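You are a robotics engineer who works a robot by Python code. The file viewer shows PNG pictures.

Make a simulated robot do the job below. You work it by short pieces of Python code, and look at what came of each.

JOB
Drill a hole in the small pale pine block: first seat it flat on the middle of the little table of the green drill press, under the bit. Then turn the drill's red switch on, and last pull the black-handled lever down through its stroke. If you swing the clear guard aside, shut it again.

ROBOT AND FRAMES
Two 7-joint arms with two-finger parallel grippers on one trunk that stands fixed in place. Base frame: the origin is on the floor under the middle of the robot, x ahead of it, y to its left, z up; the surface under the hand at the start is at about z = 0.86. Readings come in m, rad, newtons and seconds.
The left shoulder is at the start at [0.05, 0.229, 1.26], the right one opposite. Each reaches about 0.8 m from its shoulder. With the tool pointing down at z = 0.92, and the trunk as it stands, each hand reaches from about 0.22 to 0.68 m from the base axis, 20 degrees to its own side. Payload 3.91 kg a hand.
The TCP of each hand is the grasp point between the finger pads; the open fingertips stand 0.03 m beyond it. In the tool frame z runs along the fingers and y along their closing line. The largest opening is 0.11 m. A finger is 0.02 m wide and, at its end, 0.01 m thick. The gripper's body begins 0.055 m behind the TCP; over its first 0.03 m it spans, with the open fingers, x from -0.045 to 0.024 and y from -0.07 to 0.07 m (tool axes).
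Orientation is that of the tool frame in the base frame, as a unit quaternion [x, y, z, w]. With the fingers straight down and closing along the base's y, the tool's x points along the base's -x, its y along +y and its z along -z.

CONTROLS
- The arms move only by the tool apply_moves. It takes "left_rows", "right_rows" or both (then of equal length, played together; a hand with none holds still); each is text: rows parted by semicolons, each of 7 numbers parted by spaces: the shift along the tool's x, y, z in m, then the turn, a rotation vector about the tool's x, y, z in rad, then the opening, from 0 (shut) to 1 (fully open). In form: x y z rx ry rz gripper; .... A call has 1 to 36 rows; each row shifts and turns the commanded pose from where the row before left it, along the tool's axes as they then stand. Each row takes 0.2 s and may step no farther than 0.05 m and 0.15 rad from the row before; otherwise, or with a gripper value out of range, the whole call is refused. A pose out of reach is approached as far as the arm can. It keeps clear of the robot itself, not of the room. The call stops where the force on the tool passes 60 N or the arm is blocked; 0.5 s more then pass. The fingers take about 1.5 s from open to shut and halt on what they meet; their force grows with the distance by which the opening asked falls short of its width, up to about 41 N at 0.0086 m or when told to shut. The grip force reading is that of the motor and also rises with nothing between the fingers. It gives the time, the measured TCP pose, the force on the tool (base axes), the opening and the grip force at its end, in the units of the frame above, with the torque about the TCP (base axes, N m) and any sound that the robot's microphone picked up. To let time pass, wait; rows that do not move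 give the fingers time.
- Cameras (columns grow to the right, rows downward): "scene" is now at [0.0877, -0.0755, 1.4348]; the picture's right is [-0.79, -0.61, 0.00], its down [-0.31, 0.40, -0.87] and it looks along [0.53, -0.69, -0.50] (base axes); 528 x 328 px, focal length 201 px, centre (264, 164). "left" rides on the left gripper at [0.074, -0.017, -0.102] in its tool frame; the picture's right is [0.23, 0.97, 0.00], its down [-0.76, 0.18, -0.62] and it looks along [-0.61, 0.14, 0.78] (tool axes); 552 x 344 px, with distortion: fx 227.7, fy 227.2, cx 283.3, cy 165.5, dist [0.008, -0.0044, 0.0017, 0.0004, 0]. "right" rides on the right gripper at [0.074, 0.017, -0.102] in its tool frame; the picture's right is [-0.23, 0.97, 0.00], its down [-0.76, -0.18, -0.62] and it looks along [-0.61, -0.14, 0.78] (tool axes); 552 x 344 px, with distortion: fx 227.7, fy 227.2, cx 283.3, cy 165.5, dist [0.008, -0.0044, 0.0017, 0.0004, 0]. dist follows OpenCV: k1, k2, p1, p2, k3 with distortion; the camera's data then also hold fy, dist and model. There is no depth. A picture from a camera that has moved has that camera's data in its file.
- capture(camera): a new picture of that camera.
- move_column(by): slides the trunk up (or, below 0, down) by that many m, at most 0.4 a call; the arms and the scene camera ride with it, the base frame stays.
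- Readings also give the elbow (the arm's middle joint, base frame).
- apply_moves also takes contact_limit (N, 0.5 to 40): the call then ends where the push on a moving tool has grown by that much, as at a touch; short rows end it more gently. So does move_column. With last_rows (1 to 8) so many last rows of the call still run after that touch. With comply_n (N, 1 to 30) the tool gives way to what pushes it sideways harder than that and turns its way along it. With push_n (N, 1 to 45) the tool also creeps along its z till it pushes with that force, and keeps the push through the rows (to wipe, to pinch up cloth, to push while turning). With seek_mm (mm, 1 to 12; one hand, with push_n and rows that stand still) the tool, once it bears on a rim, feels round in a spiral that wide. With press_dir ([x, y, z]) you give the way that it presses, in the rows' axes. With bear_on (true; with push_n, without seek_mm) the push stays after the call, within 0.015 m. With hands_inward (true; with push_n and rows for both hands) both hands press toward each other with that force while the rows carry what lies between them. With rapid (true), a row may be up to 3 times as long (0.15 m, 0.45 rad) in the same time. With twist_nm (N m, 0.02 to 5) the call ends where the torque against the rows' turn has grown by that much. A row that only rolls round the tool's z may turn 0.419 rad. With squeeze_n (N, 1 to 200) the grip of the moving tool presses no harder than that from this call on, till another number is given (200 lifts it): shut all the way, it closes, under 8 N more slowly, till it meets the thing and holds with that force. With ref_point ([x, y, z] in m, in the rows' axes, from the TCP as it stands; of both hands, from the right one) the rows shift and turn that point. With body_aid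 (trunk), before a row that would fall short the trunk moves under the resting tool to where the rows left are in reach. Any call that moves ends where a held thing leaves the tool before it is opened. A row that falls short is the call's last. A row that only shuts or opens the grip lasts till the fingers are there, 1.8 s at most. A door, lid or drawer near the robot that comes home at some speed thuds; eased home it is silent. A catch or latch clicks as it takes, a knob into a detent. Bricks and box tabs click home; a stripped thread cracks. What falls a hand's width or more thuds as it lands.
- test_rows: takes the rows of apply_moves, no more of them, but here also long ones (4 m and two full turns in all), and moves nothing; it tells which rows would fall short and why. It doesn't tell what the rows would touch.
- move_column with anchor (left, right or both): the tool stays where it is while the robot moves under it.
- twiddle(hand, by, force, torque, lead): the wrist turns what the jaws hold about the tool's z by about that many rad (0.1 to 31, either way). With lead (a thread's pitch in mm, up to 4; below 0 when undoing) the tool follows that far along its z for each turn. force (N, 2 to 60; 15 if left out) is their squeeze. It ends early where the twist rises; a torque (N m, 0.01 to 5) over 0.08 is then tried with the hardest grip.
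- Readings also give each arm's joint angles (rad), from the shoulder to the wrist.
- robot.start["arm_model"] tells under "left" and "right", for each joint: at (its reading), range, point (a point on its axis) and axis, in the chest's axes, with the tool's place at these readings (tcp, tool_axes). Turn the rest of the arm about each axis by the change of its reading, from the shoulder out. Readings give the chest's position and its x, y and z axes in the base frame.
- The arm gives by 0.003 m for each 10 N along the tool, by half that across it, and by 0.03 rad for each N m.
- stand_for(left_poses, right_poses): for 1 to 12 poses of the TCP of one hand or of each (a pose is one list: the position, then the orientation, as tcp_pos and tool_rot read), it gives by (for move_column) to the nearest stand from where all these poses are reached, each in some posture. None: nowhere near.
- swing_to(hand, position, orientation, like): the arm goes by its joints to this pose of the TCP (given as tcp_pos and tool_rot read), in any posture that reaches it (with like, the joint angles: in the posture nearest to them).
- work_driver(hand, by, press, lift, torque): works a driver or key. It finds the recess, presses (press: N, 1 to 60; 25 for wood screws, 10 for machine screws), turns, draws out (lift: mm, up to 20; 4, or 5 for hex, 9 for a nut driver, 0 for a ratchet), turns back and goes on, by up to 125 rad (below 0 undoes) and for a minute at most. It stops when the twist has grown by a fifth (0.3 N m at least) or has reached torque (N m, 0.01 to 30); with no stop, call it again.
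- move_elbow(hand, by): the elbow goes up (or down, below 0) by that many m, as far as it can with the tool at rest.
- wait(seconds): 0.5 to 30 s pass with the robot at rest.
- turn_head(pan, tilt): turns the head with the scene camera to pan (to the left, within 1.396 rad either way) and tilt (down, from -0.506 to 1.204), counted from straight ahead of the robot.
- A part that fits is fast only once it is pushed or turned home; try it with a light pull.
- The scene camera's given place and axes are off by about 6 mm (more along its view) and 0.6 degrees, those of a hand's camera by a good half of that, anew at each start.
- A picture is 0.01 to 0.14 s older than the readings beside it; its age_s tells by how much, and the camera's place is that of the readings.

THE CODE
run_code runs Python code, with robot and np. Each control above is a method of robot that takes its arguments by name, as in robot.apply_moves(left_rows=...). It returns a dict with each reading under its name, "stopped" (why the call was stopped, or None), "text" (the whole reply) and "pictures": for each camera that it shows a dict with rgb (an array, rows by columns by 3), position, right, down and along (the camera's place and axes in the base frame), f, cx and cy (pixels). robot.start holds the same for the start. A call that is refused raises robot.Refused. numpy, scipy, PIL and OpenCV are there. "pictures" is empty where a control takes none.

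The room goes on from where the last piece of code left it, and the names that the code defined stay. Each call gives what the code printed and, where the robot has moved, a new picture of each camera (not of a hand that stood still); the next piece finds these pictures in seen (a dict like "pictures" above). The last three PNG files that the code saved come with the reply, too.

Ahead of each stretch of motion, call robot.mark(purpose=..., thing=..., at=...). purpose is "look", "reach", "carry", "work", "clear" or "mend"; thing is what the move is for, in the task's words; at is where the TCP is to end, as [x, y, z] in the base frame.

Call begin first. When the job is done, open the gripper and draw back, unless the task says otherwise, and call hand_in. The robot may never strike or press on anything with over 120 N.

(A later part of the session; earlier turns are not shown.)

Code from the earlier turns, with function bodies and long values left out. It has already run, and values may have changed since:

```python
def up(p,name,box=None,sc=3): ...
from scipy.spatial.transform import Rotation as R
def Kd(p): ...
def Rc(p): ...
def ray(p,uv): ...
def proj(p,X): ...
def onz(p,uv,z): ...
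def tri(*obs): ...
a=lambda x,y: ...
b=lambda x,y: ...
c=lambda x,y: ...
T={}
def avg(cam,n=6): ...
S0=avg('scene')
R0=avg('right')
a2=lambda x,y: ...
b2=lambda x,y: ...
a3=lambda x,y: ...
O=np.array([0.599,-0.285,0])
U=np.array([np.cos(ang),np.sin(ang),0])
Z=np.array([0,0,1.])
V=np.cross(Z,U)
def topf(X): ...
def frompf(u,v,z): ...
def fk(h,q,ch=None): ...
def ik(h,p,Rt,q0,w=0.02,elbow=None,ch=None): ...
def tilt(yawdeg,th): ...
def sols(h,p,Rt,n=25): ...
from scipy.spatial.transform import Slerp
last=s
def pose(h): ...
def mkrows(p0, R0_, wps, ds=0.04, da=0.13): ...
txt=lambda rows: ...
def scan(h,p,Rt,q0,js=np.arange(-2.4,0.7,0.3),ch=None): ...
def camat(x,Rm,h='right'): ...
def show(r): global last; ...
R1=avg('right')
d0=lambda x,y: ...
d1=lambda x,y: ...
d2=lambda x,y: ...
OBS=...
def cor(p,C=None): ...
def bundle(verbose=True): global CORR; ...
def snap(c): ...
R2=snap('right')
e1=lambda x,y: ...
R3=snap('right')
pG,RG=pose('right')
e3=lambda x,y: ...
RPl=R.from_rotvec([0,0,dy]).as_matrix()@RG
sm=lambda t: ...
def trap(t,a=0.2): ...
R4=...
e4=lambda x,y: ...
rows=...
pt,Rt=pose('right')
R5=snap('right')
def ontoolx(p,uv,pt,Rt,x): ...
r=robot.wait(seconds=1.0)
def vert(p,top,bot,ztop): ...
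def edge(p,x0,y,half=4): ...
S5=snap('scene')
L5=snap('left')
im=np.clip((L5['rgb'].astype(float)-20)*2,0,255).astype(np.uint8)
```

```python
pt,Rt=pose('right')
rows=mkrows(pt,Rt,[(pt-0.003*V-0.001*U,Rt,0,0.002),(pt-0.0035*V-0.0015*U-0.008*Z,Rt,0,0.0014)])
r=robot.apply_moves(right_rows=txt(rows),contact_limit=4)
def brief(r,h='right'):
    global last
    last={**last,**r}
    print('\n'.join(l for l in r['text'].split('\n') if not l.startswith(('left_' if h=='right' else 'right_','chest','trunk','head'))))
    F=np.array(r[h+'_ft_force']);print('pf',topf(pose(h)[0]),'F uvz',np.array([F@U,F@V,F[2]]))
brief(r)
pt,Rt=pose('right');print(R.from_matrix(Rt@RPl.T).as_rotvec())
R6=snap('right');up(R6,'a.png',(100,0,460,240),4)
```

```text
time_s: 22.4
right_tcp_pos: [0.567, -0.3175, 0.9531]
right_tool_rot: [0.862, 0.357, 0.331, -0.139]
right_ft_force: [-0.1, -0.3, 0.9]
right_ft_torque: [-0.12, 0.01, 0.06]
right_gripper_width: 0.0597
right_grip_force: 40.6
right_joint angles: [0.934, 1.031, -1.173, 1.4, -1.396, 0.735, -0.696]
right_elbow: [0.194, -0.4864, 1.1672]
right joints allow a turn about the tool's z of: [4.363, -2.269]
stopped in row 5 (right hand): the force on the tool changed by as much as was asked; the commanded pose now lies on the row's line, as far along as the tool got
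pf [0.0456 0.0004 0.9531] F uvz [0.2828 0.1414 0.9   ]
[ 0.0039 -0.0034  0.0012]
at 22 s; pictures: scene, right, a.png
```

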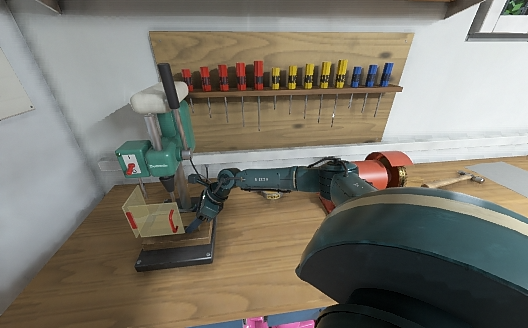

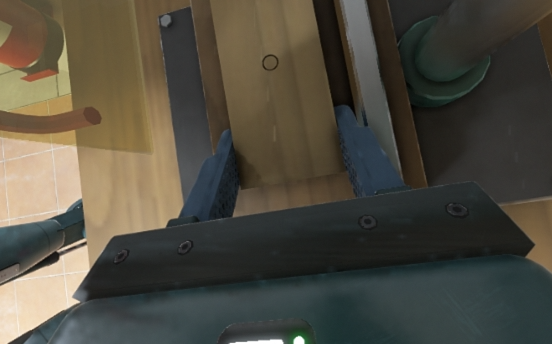

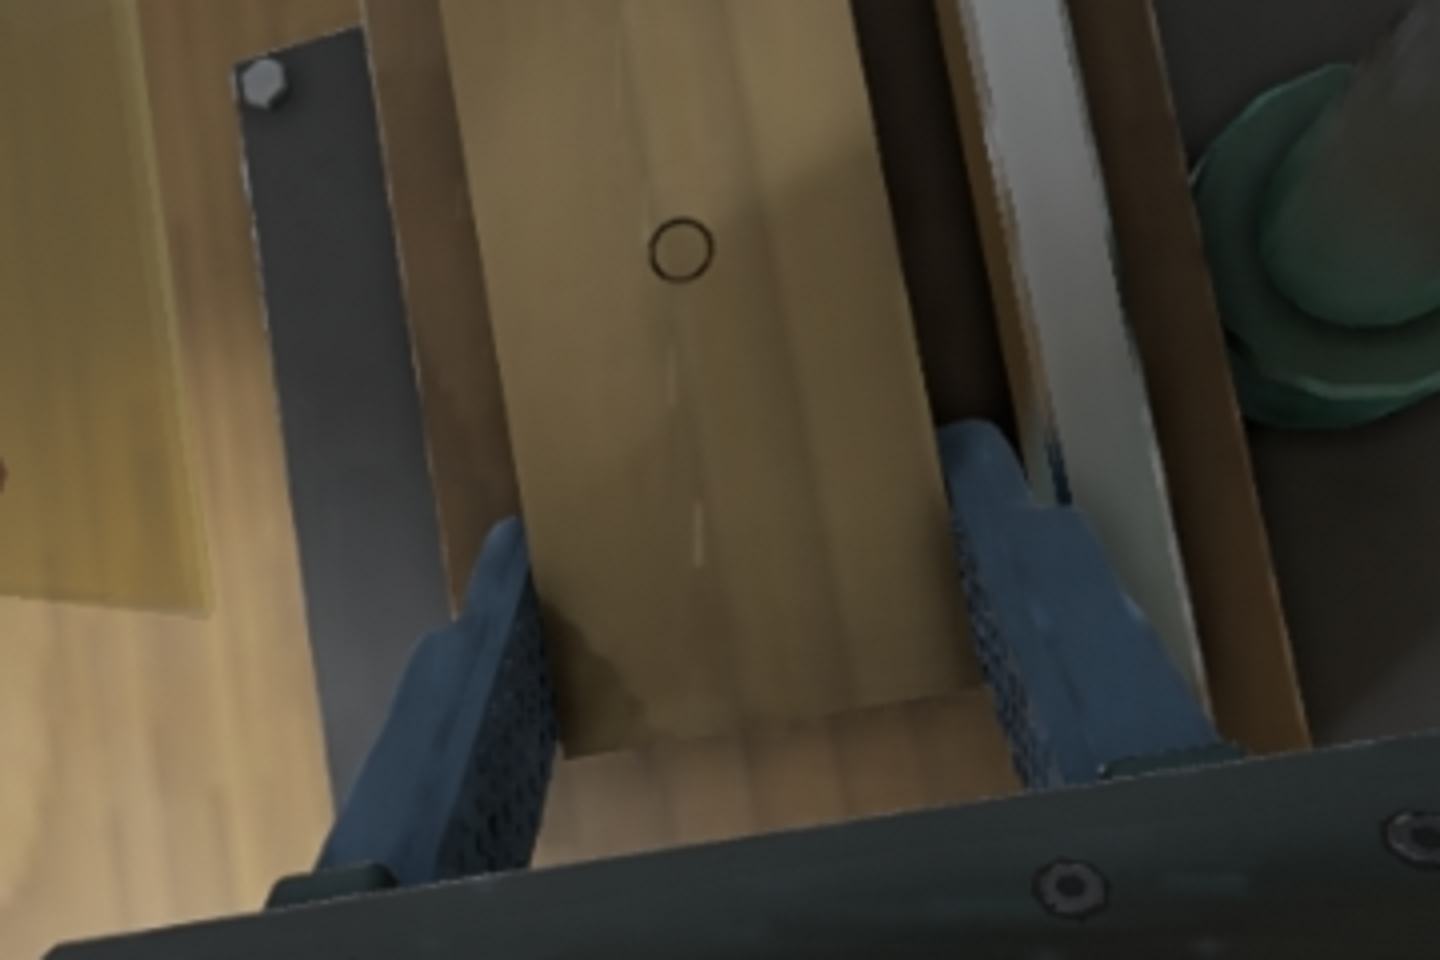

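```python
pt,Rt=pose('right')
Rn=R.from_rotvec(U*np.radians(7.5)).as_matrix()@tilt(45,55)
Fc=np.array([-0.01,-0.034,0.03])
pn=frompf(-0.008,-0.0325,0.9365)-Rn@Fc
for nm,q in{'rear tip':[-0.01,0.034,0.03],'rear outer':[-0.01,0.044,0.03],'body':[0.024,-0.07,-0.055],'bodylow':[-0.045,-0.07,-0.055],'cam':[0.074,0.017,-0.102]}.items(): print(nm,topf(pn+Rn@np.array(q)))
G=0.62
rows=[np.r_[np.zeros(6),G]]+mkrows(pt,Rt,[(pn,Rn,G,0.008),(pn+0.0135*V,Rn,G,0.003)],da=0.06)
t=robot.test_rows(right_rows=txt(rows))['text'];print(len(rows),t)
assert topf(pn+Rn@np.array([-0.01,0.034,0.03]))[2]>0.944 and t.startswith('every')
robot.mark(purpose='work',thing='small pale pine block',at=(pn+0.0135*V).tolist())
r=robot.apply_moves(right_rows=txt(rows),contact_limit=7);brief(r)
R7=snap('right');S7=snap('scene');up(R7,'a.png',(100,0,460,240),4);up(S7,'b.png',(110,130,290,280),7)
```

```text
rear tip [-0.008   0.0349  0.9454]
rear outer [-0.008   0.0448  0.9467]
body [ 0.0421 -0.0782  1.0078]
bodylow [ 0.0817 -0.0708  0.9517]
cam [ 0.0519 -0.0008  1.0864]
11 every row is in reach
time_s: 26.1
right_tcp_pos: [0.599, -0.3001, 0.9651]
right_tool_rot: [0.807, 0.366, 0.446, -0.124]
right_ft_force: [-0.1, 0.9, 0.7]
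right_ft_torque: [0.03, 0.04, 0.03]
right_gripper_width: 0.0687
right_grip_force: 0.1
right_joint angles: [0.834, 0.976, -1.063, 1.367, -1.295, 0.529, -0.937]
right_elbow: [0.1963, -0.4775, 1.1405]
right joints allow a turn about the tool's z of: [5.411, -2.094]
pf [0.0107 0.0107 0.9651] F uvz [-0.5657 -0.7071  0.7   ]
at 26 s; pictures: scene, right, a.png, b.png
```

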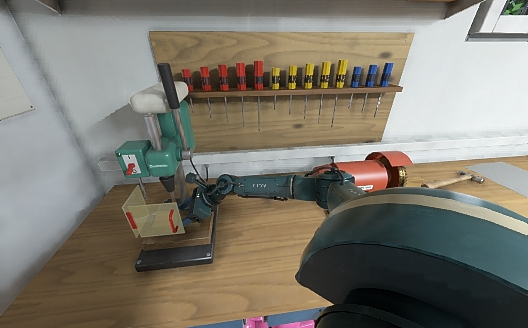

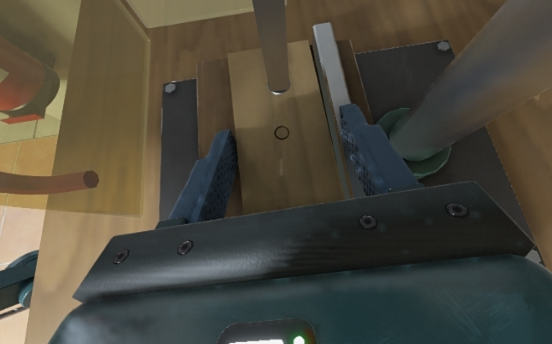

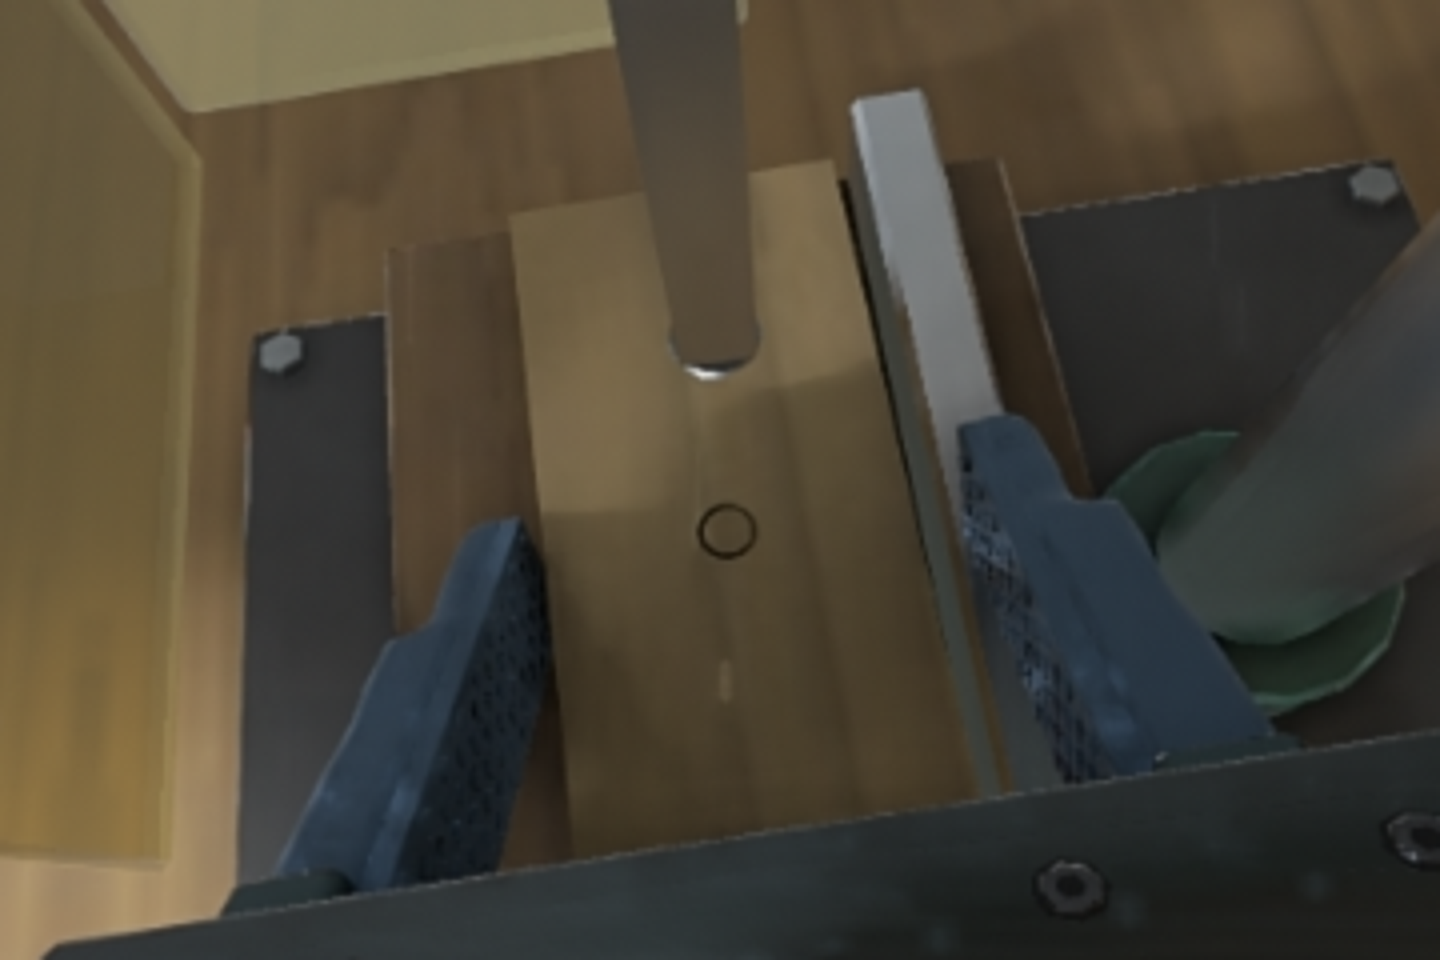

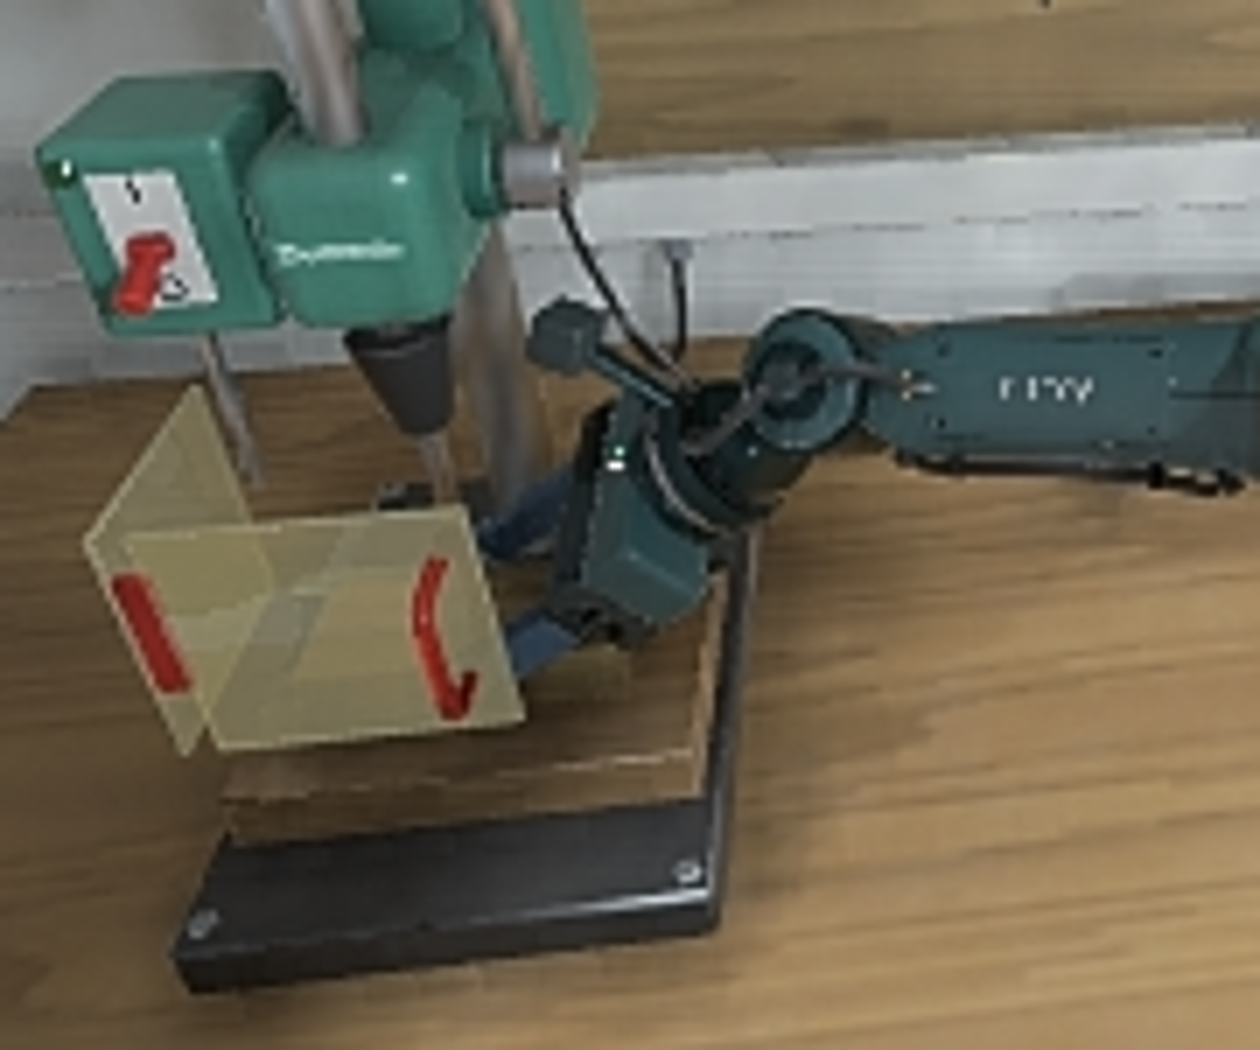

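```python
e7=lambda x,y:(R7,np.array([100+x/4,y/4]))
OBS['screwFL']+= [e7(280,353),(R5,e4(247,78)[1])];OBS['tableFL'].append(e7(387,248));OBS['fenceLF'].append(e7(853,100));OBS['bitTip'].append(e7(715,345))
bundle(False)
for k in('screwFL','screwFR','tableFL','tableFR','tableBR','fenceLF','bitTip','switchtip','switchbase','hub','leverTop','leverGripBot','mark'):print(k,topf(T[k]))
zt=0.917
for nm,uv,z in(('mark',(727,531),zt+.03),('blkFL',(510,215),zt+.03),('blkBL',(833,160),zt+.03),('blkF near',(574,855),zt+.03),('tFL',(387,248),zt),('tBL',(1000,158),zt),('bit',(715,342),1.0)):
    print(nm,topf(onz(cor(R7),e7(*uv)[1],z)))
up(S7,'a.png',(110,135,160,185),20);up(R0,'b.png',(325,165,365,205),25);up(S7,'c.png',(140,55,210,170),10)
```

```text
[[-0.0063  0.0024  0.0061 -0.0021 -0.0016  0.0039]
 [-0.0008 -0.0014  0.002  -0.0058 -0.001   0.0036]
 [ 0.0011  0.0009 -0.0038 -0.0026 -0.0055 -0.0007]]
screwFL [-0.1101 -0.0959  0.8887]
screwFR [ 0.0887 -0.0967  0.8884]
tableFL [-0.1114 -0.0564  0.9158]
tableFR [ 0.089  -0.058   0.9149]
tableBR [0.0884 0.0837 0.9129]
fenceLF [-0.1135  0.0497  0.9336]
bitTip [-0.0157  0.0135  0.9948]
switchtip [-0.082  -0.0272  1.1511]
switchbase [-0.077  -0.0143  1.1664]
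hub [0.0565 0.0481 1.159 ]
leverTop [0.0516 0.0123 1.3978]
leverGripBot [0.0492 0.0259 1.2988]
mark [ 0.401  -0.0573  0.8878]
mark [-0.0149  0.0113  0.947 ]
blkFL [-0.0853 -0.0202  0.947 ]
blkBL [-0.0859  0.0406  0.947 ]
blkF near [ 0.0334 -0.0183  0.947 ]
tFL [-0.1109 -0.0559  0.917 ]
tBL [-0.1086  0.0832  0.917 ]
bit [-0.0125  0.0134  1.    ]
at 26 s; pictures: a.png, b.png, c.png
```

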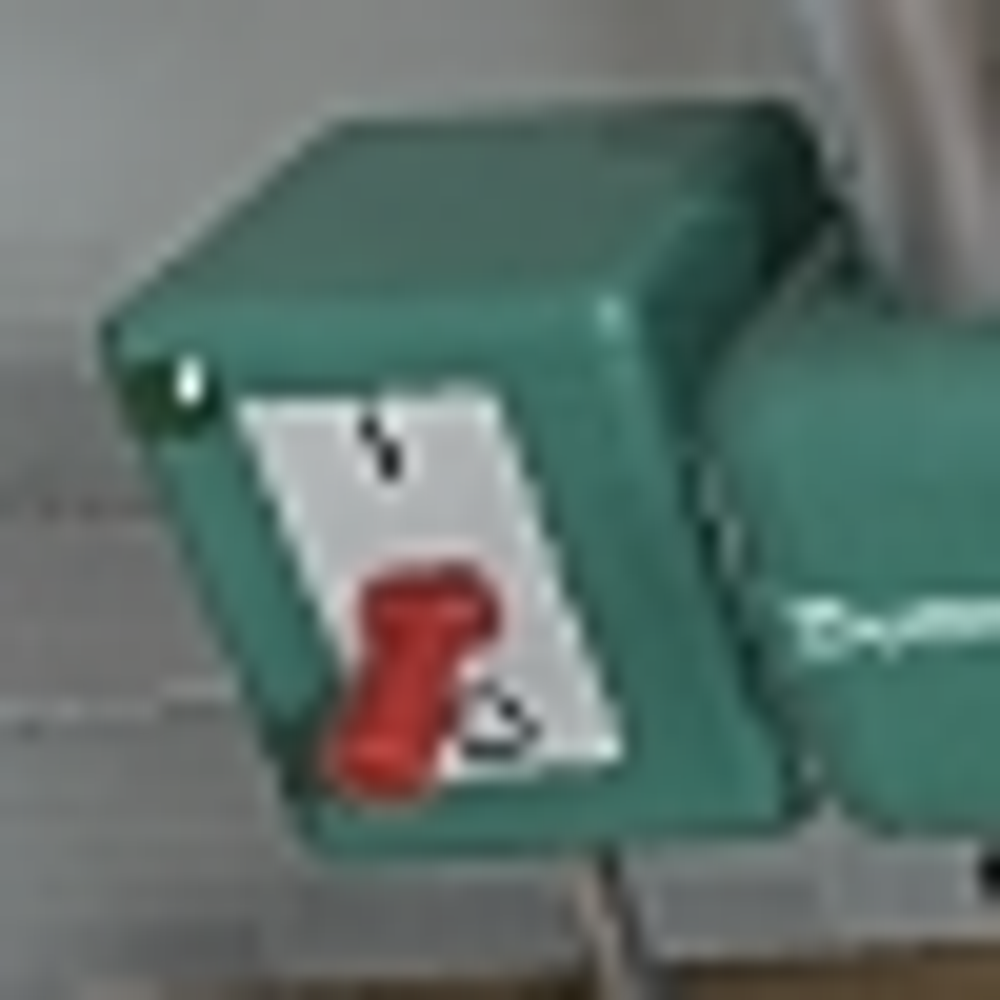

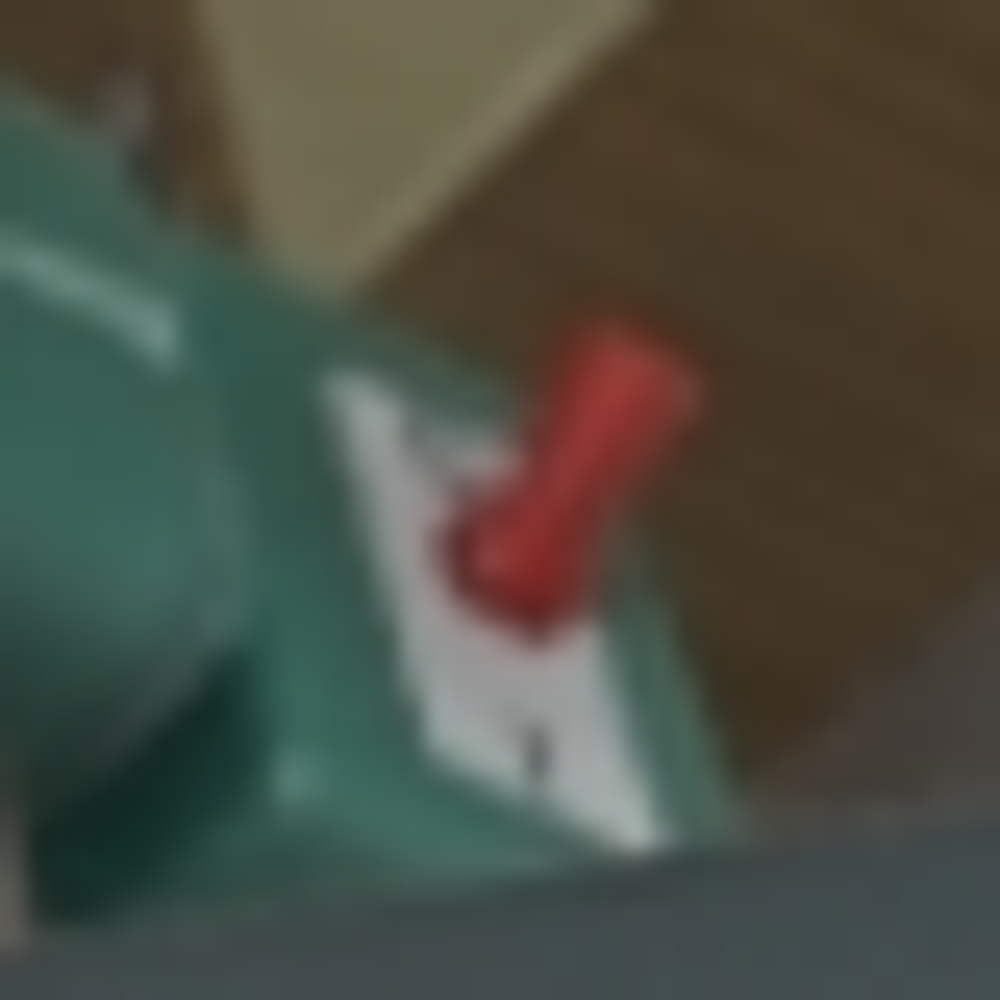

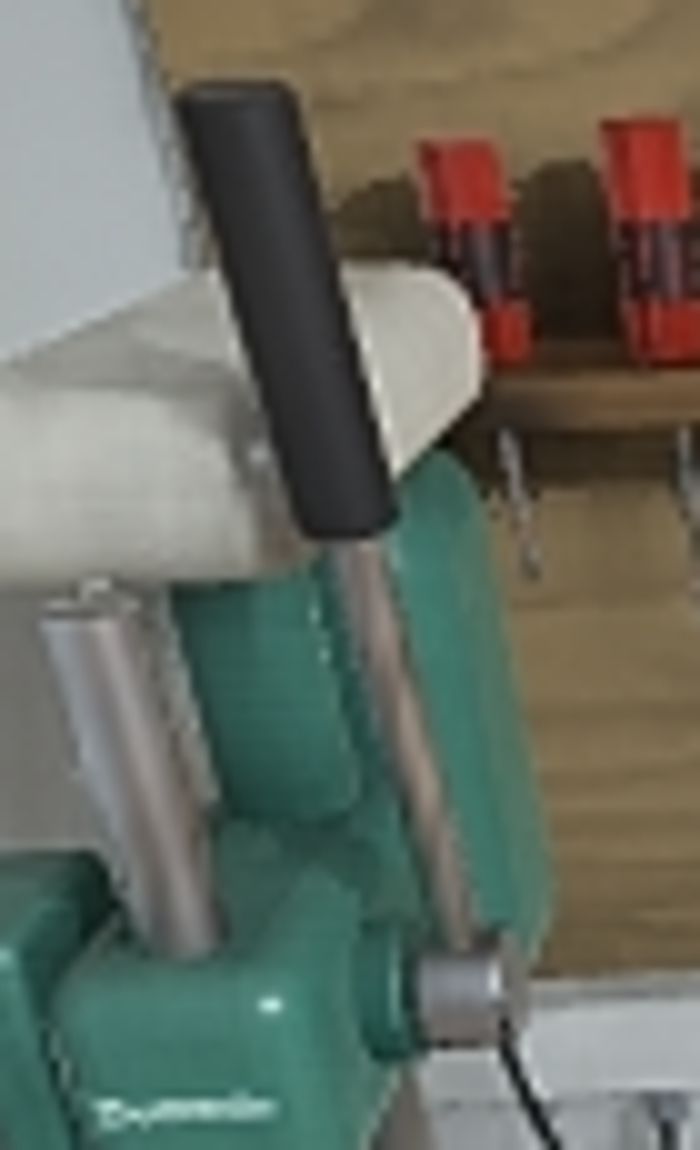

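```python
f1=lambda x,y:(S7,np.array([110+x/20,135+y/20]));f2=lambda x,y:(R0,np.array([325+x/25,165+y/25]))
OBS['plTL']=[f1(236,400),f2(675,865)];OBS['plTR']=[f1(495,392),f2(428,750)];OBS['plBR']=[f1(628,760),f2(322,365)]
OBS['switchbase']=[f1(430,605),f2(520,575)];OBS['switchtip']=[f1(380,768),f2(642,365)]
tric=lambda k:tri(*[(cor(p),uv) for p,uv in OBS[k]])
for k in('plTL','plTR','plBR','switchbase','switchtip'):X,e=tric(k);T[k]=X;print(k,topf(X),e)
from scipy.interpolate import CubicSpline,PchipInterpolator
from scipy.spatial.transform import RotationSpline
BOX={'guardF':[(-.106,-.074,.958),(.03,-.069,1.078)],'handle':[(.008,-.115,.985),(.022,-.07,1.06)],'head':[(-.045,-.022,1.115),(.025,.15,1.195)],
'sw':[(-.11,-.015,1.125),(-.045,.05,1.21)],'hub':[(.02,.033,1.144),(.062,.063,1.174)],'lever':[(.038,0,1.16),(.063,.055,1.40)],'chuck':[(-.034,-.01,1.05),(.011,.035,1.12)],'bit':[(-.017,.008,.995),(-.007,.018,1.06)],
'fence':[(-.11,.048,.9),(.09,.062,.94)],'table':[(-.11,-.058,.88),(.09,.083,.92)],'block':[(-.084,-.019,.92),(.056,.041,.95)],'cover':[(-.055,-.03,1.285),(.035,.22,1.34)]}
def handpts(g):
    w=g*0.055;P_=[]
    for z in np.linspace(-0.055,0.03,8):
        for x in(-.01,.01):
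            for y in(w,w+(0.01 if z>0.005 else 0.016)):P_+=[(x,y,z),(x,-y,z)]
    for z in(-.055,-.085,-.12):
        for x in(-.045,-.01,.024):
            for y in np.linspace(-.07,.07,9):P_.append((x,y,z))
    for x in(.058,.095):
        for y in(0,.035):
            for z in(-.09,-.13):P_.append((x,y,z))
    return np.array(P_)
def clear(p,Rm,g):
    W=p+handpts(g)@Rm.T;Q=np.c_[(W-O)@U,(W-O)@V,W[:,2]]
    d={k:np.linalg.norm(np.maximum(0,np.maximum(np.array(b_[0])-Q,Q-np.array(b_[1]))),axis=1).min() for k,b_ in BOX.items()}
    return [(k,round(float(d[k]),3)) for k in sorted(d,key=d.get)[:3]]
pt,Rt=pose('right');Rs=tilt(-35,85)
ts=[0,2,5,8,11,14,17,20]
ps=[topf(pt),(0.018,0.008,0.972),(0.06,0.006,0.995),(0.105,-0.025,1.04),(0.10,-0.09,1.105),(0.04,-0.125,1.138),(-0.03,-0.125,1.14),(-0.063,-0.105,1.136)]
sp=CubicSpline(ts,np.array(ps),bc_type='clamped');sl=Slerp([0,1],R.from_matrix([Rt,Rs]))
wps=[]
q=np.array(last['right_joint angles'])
for i in range(1,21):
    w=(frompf(*sp(i)),sl(trap((i-3)/16)).as_matrix(),G if i<7 else max(0.0,G*(1-(i-6)/8)));wps.append(w)
    q,e=ik('right',w[0],w[1],q)
    print(i,sp(i),clear(*w),np.round(q,2))
rows=mkrows(pt,Rt,wps,ds=.049,da=.149);print(len(rows),robot.test_rows(right_rows=txt(rows))['text'])
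```

```text
plTL [-0.0937 -0.0083  1.1941] [array([0.2, 0.1]), array([0.1, 0.1])]
plTR [-0.0638 -0.0069  1.1924] [array([0.1, 0.1]), array([0.1, 0.1])]
plBR [-0.0645 -0.0063  1.1361] [array([0.1, 0. ]), array([0., 0.])]
switchbase [-0.0783 -0.0122  1.165 ] [array([0., 0.]), array([0., 0.])]
switchtip [-0.0789 -0.0337  1.1534] [array([0.1, 0. ]), array([0.1, 0.1])]
1 [0.0123 0.0096 0.9672] [('block', 0.002), ('fence', 0.006), ('guardF', 0.014)] [ 0.83  0.99 -1.06  1.38 -1.3   0.53 -0.93]
2 [0.018 0.008 0.972] [('block', 0.004), ('fence', 0.011), ('head', 0.016)] [ 0.83  1.01 -1.06  1.41 -1.29  0.53 -0.92]
3 [0.0286 0.0078 0.9781] [('block', 0.004), ('fence', 0.017), ('head', 0.023)] [ 0.82  1.05 -1.05  1.44 -1.28  0.53 -0.92]
4 [0.0431 0.0078 0.9856] [('block', 0.007), ('fence', 0.025), ('hub', 0.027)] [ 0.8   1.1  -1.04  1.49 -1.27  0.51 -0.91]
5 [0.06  0.006 0.995] [('block', 0.016), ('hub', 0.029), ('guardF', 0.034)] [ 0.78  1.18 -1.05  1.58 -1.29  0.44 -0.83]
6 [0.0775 0.0005 1.0068] [('block', 0.029), ('guardF', 0.034), ('handle', 0.038)] [ 0.77  1.27 -1.09  1.69 -1.44  0.31 -0.62]
7 [ 0.0934 -0.0095  1.0217] [('guardF', 0.038), ('handle', 0.044), ('block', 0.046)] [ 0.58  1.34 -0.92  1.84 -1.96  0.25 -0.07]
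8 [ 0.105 -0.025  1.04 ] [('guardF', 0.041), ('handle', 0.048), ('chuck', 0.065)] [ 0.17  1.34 -0.48  1.99 -2.46  0.34  0.43]
9 [ 0.1103 -0.0458  1.0618] [('guardF', 0.04), ('handle', 0.048), ('chuck', 0.073)] [-0.1   1.25 -0.16  2.14 -2.71  0.52  0.62]
10 [ 0.1087 -0.0688  1.0845] [('guardF', 0.038), ('handle', 0.049), ('head', 0.073)] [-0.13  1.13 -0.08  2.28 -2.86  0.73  0.71]
11 [ 0.1   -0.09   1.105] [('guardF', 0.041), ('handle', 0.051), ('head', 0.071)] [-0.04  0.45  0.11  2.39 -2.86  1.08  0.1 ]
12 [ 0.0844 -0.1063  1.1207] [('guardF', 0.041), ('handle', 0.052), ('head', 0.071)] [ 0.12 -0.4   0.42  2.42 -2.86  1.2  -0.75]
13 [ 0.0637 -0.1177  1.1315] [('guardF', 0.046), ('handle', 0.055), ('head', 0.069)] [ 0.05 -0.4   0.33  2.41 -2.86  1.03 -0.7 ]
14 [ 0.04  -0.125  1.138] [('guardF', 0.051), ('handle', 0.061), ('head', 0.071)] [ 0.01 -0.4   0.26  2.36 -2.86  0.85 -0.67]
15 [ 0.0153 -0.1289  1.1409] [('guardF', 0.055), ('handle', 0.066), ('head', 0.075)] [-0.02 -0.4   0.19  2.27 -2.86  0.64 -0.68]
16 [-0.0086 -0.1291  1.1412] [('guardF', 0.056), ('handle', 0.07), ('head', 0.075)] [-0.02 -0.4   0.14  2.16 -2.86  0.41 -0.69]
17 [-0.03  -0.125  1.14 ] [('guardF', 0.053), ('head', 0.071), ('handle', 0.071)] [ 0.02 -0.4   0.11  2.03 -2.86  0.21 -0.72]
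18 [-0.0473 -0.117   1.1382] [('guardF', 0.049), ('handle', 0.062), ('head', 0.063)] [ 0.07 -0.4   0.11  1.91 -2.86  0.09 -0.74]
19 [-0.0588 -0.1088  1.1367] [('guardF', 0.046), ('handle', 0.054), ('head', 0.056)] [ 0.12 -0.4   0.12  1.84 -2.86  0.04 -0.75]
20 [-0.063 -0.105  1.136] [('guardF', 0.045), ('handle', 0.051), ('head', 0.053)] [ 0.14 -0.4   0.13  1.81 -2.86  0.03 -0.75]
20 right hand would fall short: row 12, 13, 14, 15, 16, 17, 18, 19, 20 (row 12: joint 5 at its end (1 is at the shoulder); short by 0.025 m and 0.105 rad; another posture of the arm reaches the last pose; with body_aid the robot looks for a place from which the rows are in reach)
at 26 s; pictures: scene
```

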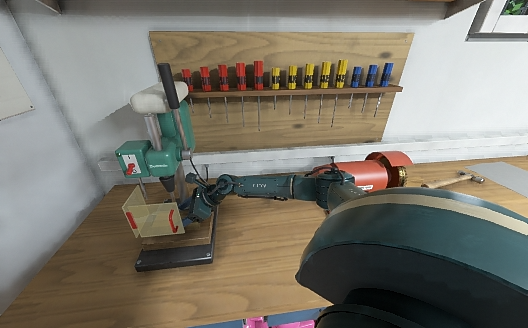

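```python
SW=frompf(-0.079,-0.031,1.150)
def swpath(yaw,th,back=0.055):
    Rs=tilt(yaw,th);d=np.array([np.cos(np.radians(yaw)),np.sin(np.radians(yaw)),0])
    pu=SW-0.010*Z-Rs@np.array([0.01,0,0.017]);pp=topf(pu-back*d)
    ts=[0,2,5,8,11,14,17]
    ps=[topf(pt),(0.018,0.008,0.972),(0.06,0.006,0.997),(0.095,-0.015,1.05),(0.085,-0.065,1.115),(0.02,-0.09,pp[2]+0.003),pp]
    sp=CubicSpline(ts,np.array(ps),bc_type='clamped');sl=Slerp([0,1],R.from_matrix([Rt,Rs]))
    return [(frompf(*sp(i)),sl(trap((i-6)/11)).as_matrix(),G if i<7 else max(0.0,G*(1-(i-6)/7))) for i in range(1,18)],pu,Rs
for yaw,th in((-20,70),(-10,70),(-15,65),(-25,60),(-5,75)):
    wps,pu,Rs=swpath(yaw,th)
    rows=mkrows(pt,Rt,wps+[(pu,Rs,0),(pu+0.035*Z,Rs,0)],ds=.049,da=.149);print(yaw,th,len(rows),robot.test_rows(right_rows=txt(rows))['text'])
    scan('right',pu,Rs,np.array([0.8,1,-1,1.8,-1.5,0.6,-0.7]),[-1.2,-0.6,0])
HUB=frompf(0.050,0.048,1.159);A0=np.radians(8.5)
def lev(a,r=0.21,dz=0.012,yaw=0):
    rad=Z*np.cos(a)-V*np.sin(a);z=-U
    Rm=np.stack([rad,np.cross(z,rad),z],1)@R.from_rotvec([yaw,0,0]).as_matrix()
    return HUB+r*rad-dz*Rm[:,2],Rm
for a_,j7 in((8.5,-1.5),(50,-1),(100,0)):
    print('lever',a_);scan('right',*lev(np.radians(a_)),np.array([0.8,1,-1,1.8,-0.5,0.8,j7]),[-1.2,-0.6,0])
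```

```text
-20 70 20 every row is in reach
[ 1.14  0.62 -1.2   1.8  -3.09  1.5   1.36] err 0.000 [ 0.29 -0.39  1.15] m -0.23
[ 0.72  0.32 -0.6   1.8  -3.43  1.44  0.87] err 0.000 [ 0.26 -0.31  1.05] m -0.57
[ 0.52 -0.34 -0.    1.8  -3.81  1.1   0.21] err 0.000 [ 0.21 -0.12  1.02] m -0.94
-10 70 20 right hand would fall short: row 14, 15, 16 (row 14: joint 5 at its end (1 is at the shoulder); short by 0.005 m and 0.017 rad; another posture of the arm reaches the last pose; with body_aid the robot looks for a place from which the rows are in reach)
[ 1.13  0.73 -1.2   1.86 -3.02  1.3   1.3 ] err 0.000 [ 0.27 -0.42  1.16] m -0.16
[ 0.7   0.45 -0.6   1.86 -3.23  1.31  0.82] err 0.000 [ 0.25 -0.35  1.05] m -0.37
[ 0.5  -0.23 -0.    1.86 -3.51  1.13  0.07] err 0.000 [ 0.21 -0.16  1.  ] m -0.65
-15 65 20 every row is in reach
[ 1.18  0.67 -1.2   1.82 -2.93  1.43  1.3 ] err 0.000 [ 0.29 -0.41  1.17] m -0.07
[ 0.76  0.38 -0.6   1.82 -3.24  1.46  0.82] err 0.000 [ 0.26 -0.33  1.06] m -0.37
[ 0.56 -0.28 -0.    1.82 -3.64  1.24  0.12] err 0.000 [ 0.22 -0.14  1.02] m -0.78
-25 60 20 every row is in reach
[ 1.23  0.57 -1.2   1.72 -2.88  1.63  1.35] err 0.000 [ 0.31 -0.38  1.18] m -0.02
[ 0.83  0.27 -0.6   1.72 -3.33  1.64  0.86] err 0.000 [ 0.28 -0.3   1.07] m -0.46
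[ 0.64 -0.35 -0.    1.72 -3.86  1.34  0.26] err 0.000 [ 0.24 -0.12  1.04] m -1.00
-5 75 20 right hand would fall short: row 14, 15, 16, 17 (row 14: joint 5 at its end (1 is at the shoulder); short by 0.009 m and 0.035 rad; another posture of the arm reaches the last pose; with body_aid the robot looks for a place from which the rows are in reach)
[ 1.08  0.79 -1.2   1.89 -3.12  1.16  1.32] err 0.000 [ 0.26 -0.43  1.16] m -0.26
[ 0.65  0.51 -0.6   1.89 -3.23  1.14  0.83] err 0.000 [ 0.23 -0.37  1.05] m -0.37
[ 0.45 -0.16 -0.    1.89 -3.36  1.02  0.02] err 0.000 [ 0.2  -0.18  0.99] m -0.50
lever 8.5
[ 1.55  1.29 -1.2   1.53 -0.53  0.64 -1.11] err 0.000 [ 0.15 -0.52  1.26] m 0.99
[ 1.12  1.18 -0.6   1.53 -0.88  0.77 -0.89] err 0.000 [ 0.17 -0.51  1.22] m 0.99
[ 0.91  0.81 -0.    1.53 -1.41  1.13 -0.7 ] err 0.000 [ 0.23 -0.45  1.14] m 0.88
lever 50
[ 1.33  1.52 -1.2   2.13 -0.51  0.21 -1.87] err 0.000 [ 0.08 -0.54  1.26] m 0.39
[ 0.76  1.49 -0.6   2.12 -0.71  0.24 -1.69] err 0.000 [ 0.09 -0.54  1.24] m 0.39
[ 0.35  1.17 -0.    2.12 -1.33  0.54 -1.22] err 0.000 [ 0.11 -0.51  1.15] m 0.39
lever 100
[ 0.73  1.45 -1.2   2.18  1.16  0.32  1.45] err 0.000 [ 0.09 -0.53  1.22] m 0.33
[ 0.19  1.39 -0.6   2.18  0.92  0.23  1.65] err 0.000 [ 0.08 -0.53  1.2 ] m 0.33
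[-0.81  2.22  0.    2.18  1.66  0.99  1.28] err 0.000 [ 0.2  -0.47  1.37] m 0.33
at 26 s; pictures: scene
```

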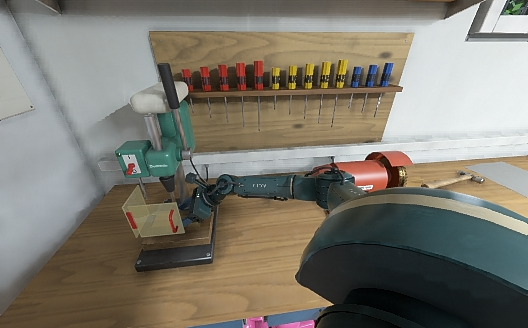

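```python
def lev(a,r=0.21,dz=0.012,pitch=22):
    rad=Z*np.cos(a)-V*np.sin(a);z=-U
    Rm=np.stack([rad,np.cross(z,rad),z],1)@R.from_rotvec([0,np.radians(pitch),0]).as_matrix()
    return HUB+r*rad-dz*Rm[:,2],Rm
for a_,j7 in((8.5,-1.5),(40,-1.8),(70,-2.2),(100,-2.6),(120,-2.8)):
    print('lever',a_,lev(np.radians(a_))[1][:,2]);scan('right',*lev(np.radians(a_)),np.array([0.8,1,-1,1.8,-0.5,0.8,j7]),[-1.2,-0.6,0])
wps,pu,Rs=swpath(-25,63)
for w in wps: print(topf(w[0]),clear(*w))
print(topf(pu),clear(pu,Rs,0),clear(pu+.03*Z,Rs,0))
rows=mkrows(pt,Rt,wps+[(pu,Rs,0),(pu+0.035*Z,Rs,0)],ds=.049,da=.149);print(len(rows),robot.test_rows(right_rows=txt(rows))['text'])
```

```text
lever 8.5 [0.6165 0.6948 0.3705]
[ 1.36  1.27 -1.2   1.51  0.35  0.63 -1.97] err 0.000 [ 0.16 -0.52  1.24] m 1.00
[ 0.94  1.15 -0.6   1.51 -0.12  0.61 -1.65] err 0.000 [ 0.17 -0.51  1.19] m 1.00
[ 0.74  0.78 -0.    1.51 -0.94  0.82 -1.12] err 0.000 [ 0.21 -0.45  1.11] m 1.00
lever 40 [0.4854 0.8259 0.287 ]
[ 1.25  1.39 -1.2   1.82  0.36  0.65 -2.59] err 0.000 [ 0.12 -0.53  1.24] m 0.41
[ 0.75  1.3  -0.6   1.82  0.05  0.62 -2.35] err 0.000 [ 0.13 -0.52  1.2 ] m 0.65
[ 0.48  0.89 -0.    1.82 -0.78  0.78 -1.71] err 0.000 [ 0.16 -0.47  1.09] m 0.69
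lever 70 [0.4067 0.9045 0.1281]
[ 1.07  1.43 -1.2   1.97  0.22  0.65 -3.14] err 0.000 [ 0.11 -0.53  1.23] m -0.14
[ 0.54  1.35 -0.6   1.97 -0.02  0.64 -2.94] err 0.000 [ 0.1  -0.53  1.2 ] m 0.06
[ 0.23  0.92 -0.    1.97 -0.79  0.83 -2.31] err 0.000 [ 0.11 -0.47  1.08] m 0.55
lever 100 [ 0.3948  0.9165 -0.065 ]
[ 0.87  1.37 -1.2   1.92  0.    0.63 -3.64] err 0.000 [ 0.11 -0.53  1.21] m -0.64
[ 0.37  1.28 -0.6   1.92 -0.31  0.66 -3.38] err 0.000 [ 0.1  -0.52  1.17] m -0.38
[ 0.09  0.82 -0.    1.92 -1.02  0.96 -2.85] err 0.000 [ 0.09 -0.46  1.05] m 0.15
lever 120 [ 0.4262  0.885  -0.1873]
[ 0.79  1.3  -1.2   1.79 -0.14  0.62 -3.94] err 0.000 [ 0.13 -0.52  1.19] m -0.94
[ 0.33  1.18 -0.6   1.79 -0.53  0.68 -3.64] err 0.000 [ 0.11 -0.51  1.14] m -0.63
[ 0.09  0.73 -0.    1.79 -1.19  1.06 -3.22] err 0.000 [ 0.09 -0.44  1.03] m -0.22
[0.0122 0.0096 0.9672] [('block', 0.002), ('fence', 0.006), ('guardF', 0.014)]
[0.018 0.008 0.972] [('block', 0.004), ('fence', 0.011), ('head', 0.016)]
[0.0292 0.0074 0.9782] [('block', 0.004), ('fence', 0.018), ('head', 0.023)]
[0.044  0.0071 0.9862] [('block', 0.008), ('fence', 0.026), ('hub', 0.026)]
[0.06  0.006 0.997] [('block', 0.018), ('hub', 0.024), ('guardF', 0.032)]
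[0.0749 0.0027 1.0114] [('guardF', 0.033), ('block', 0.033), ('hub', 0.034)]
[ 0.0871 -0.0039  1.0292] [('guardF', 0.038), ('lever', 0.044), ('handle', 0.045)]
[ 0.095 -0.015  1.05 ] [('guardF', 0.04), ('handle', 0.047), ('lever', 0.056)]
[ 0.0975 -0.031   1.0729] [('guardF', 0.036), ('handle', 0.043), ('chuck', 0.06)]
[ 0.0942 -0.0489  1.0955] [('guardF', 0.03), ('handle', 0.045), ('head', 0.053)]
[ 0.085 -0.065  1.115] [('guardF', 0.03), ('head', 0.043), ('handle', 0.047)]
[ 0.0697 -0.0764  1.1291] [('guardF', 0.031), ('head', 0.038), ('handle', 0.05)]
[ 0.0482 -0.0841  1.1379] [('head', 0.034), ('guardF', 0.036), ('chuck', 0.052)]
[ 0.02   -0.09    1.1418] [('head', 0.037), ('guardF', 0.041), ('chuck', 0.051)]
[-0.0131 -0.0954  1.1418] [('head', 0.041), ('guardF', 0.041), ('sw', 0.055)]
[-0.0414 -0.0995  1.14  ] [('guardF', 0.039), ('head', 0.045), ('sw', 0.052)]
[-0.0535 -0.1012  1.1388] [('guardF', 0.038), ('head', 0.047), ('sw', 0.053)]
[-0.0723 -0.0495  1.1388] [('sw', 0.002), ('head', 0.025), ('chuck', 0.04)] [('sw', 0.002), ('head', 0.025), ('cover', 0.042)]
20 every row is in reach
at 26 s; pictures: scene
```

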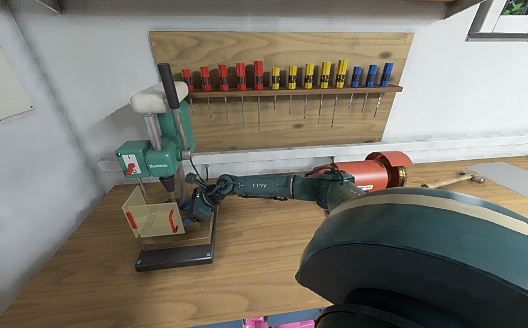

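```python
robot.mark(purpose='clear',thing='small pale pine block',at=wps[5][0].tolist())
r=robot.apply_moves(right_rows=txt(mkrows(pt,Rt,wps[:6],ds=.049,da=.149)));brief(r)
if r['stopped'] is None:
    robot.mark(purpose='reach',thing="drill's red switch",at=pu.tolist())
    r=robot.apply_moves(right_rows=txt(mkrows(*pose('right'),wps[6:],ds=.049,da=.149)));brief(r)
R8=snap('right');S8=snap('scene');up(R8,'a.png',(160,0,520,240),4);up(S8,'b.png',(110,130,290,280),7)
```

```text
time_s: 27.8
right_tcp_pos: [0.5501, -0.3418, 1.011]
right_tool_rot: [0.808, 0.365, 0.446, -0.123]
right_ft_force: [-0.3, -0.8, 0.0]
right_ft_torque: [0.01, 0.04, 0.0]
right_gripper_width: 0.0686
right_grip_force: 0.0
right_joint angles: [0.778, 1.216, -1.004, 1.587, -1.21, 0.548, -0.923]
right_elbow: [0.1466, -0.5127, 1.179]
right joints allow a turn about the tool's z of: [4.887, -2.094]
pf [0.0747 0.0056 1.011 ] F uvz [0.7778 0.3536 0.    ]
time_s: 30.6
right_tcp_pos: [0.5631, -0.1728, 1.1393]
right_tool_rot: [0.831, -0.182, 0.513, 0.114]
right_ft_force: [0.2, -0.6, 0.1]
right_ft_torque: [-0.01, -0.01, -0.02]
right_gripper_width: 0.0
right_grip_force: 31.5
right_joint angles: [1.332, 0.59, -1.405, 1.918, -2.861, 1.765, 1.557]
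right_elbow: [0.3139, -0.3864, 1.1989]
right joints allow a turn about the tool's z of: [1.396, -5.236]
pf [-0.054  -0.1047  1.1393] F uvz [0.2828 0.5657 0.1   ]
at 31 s; pictures: scene, right, a.png, b.png
```

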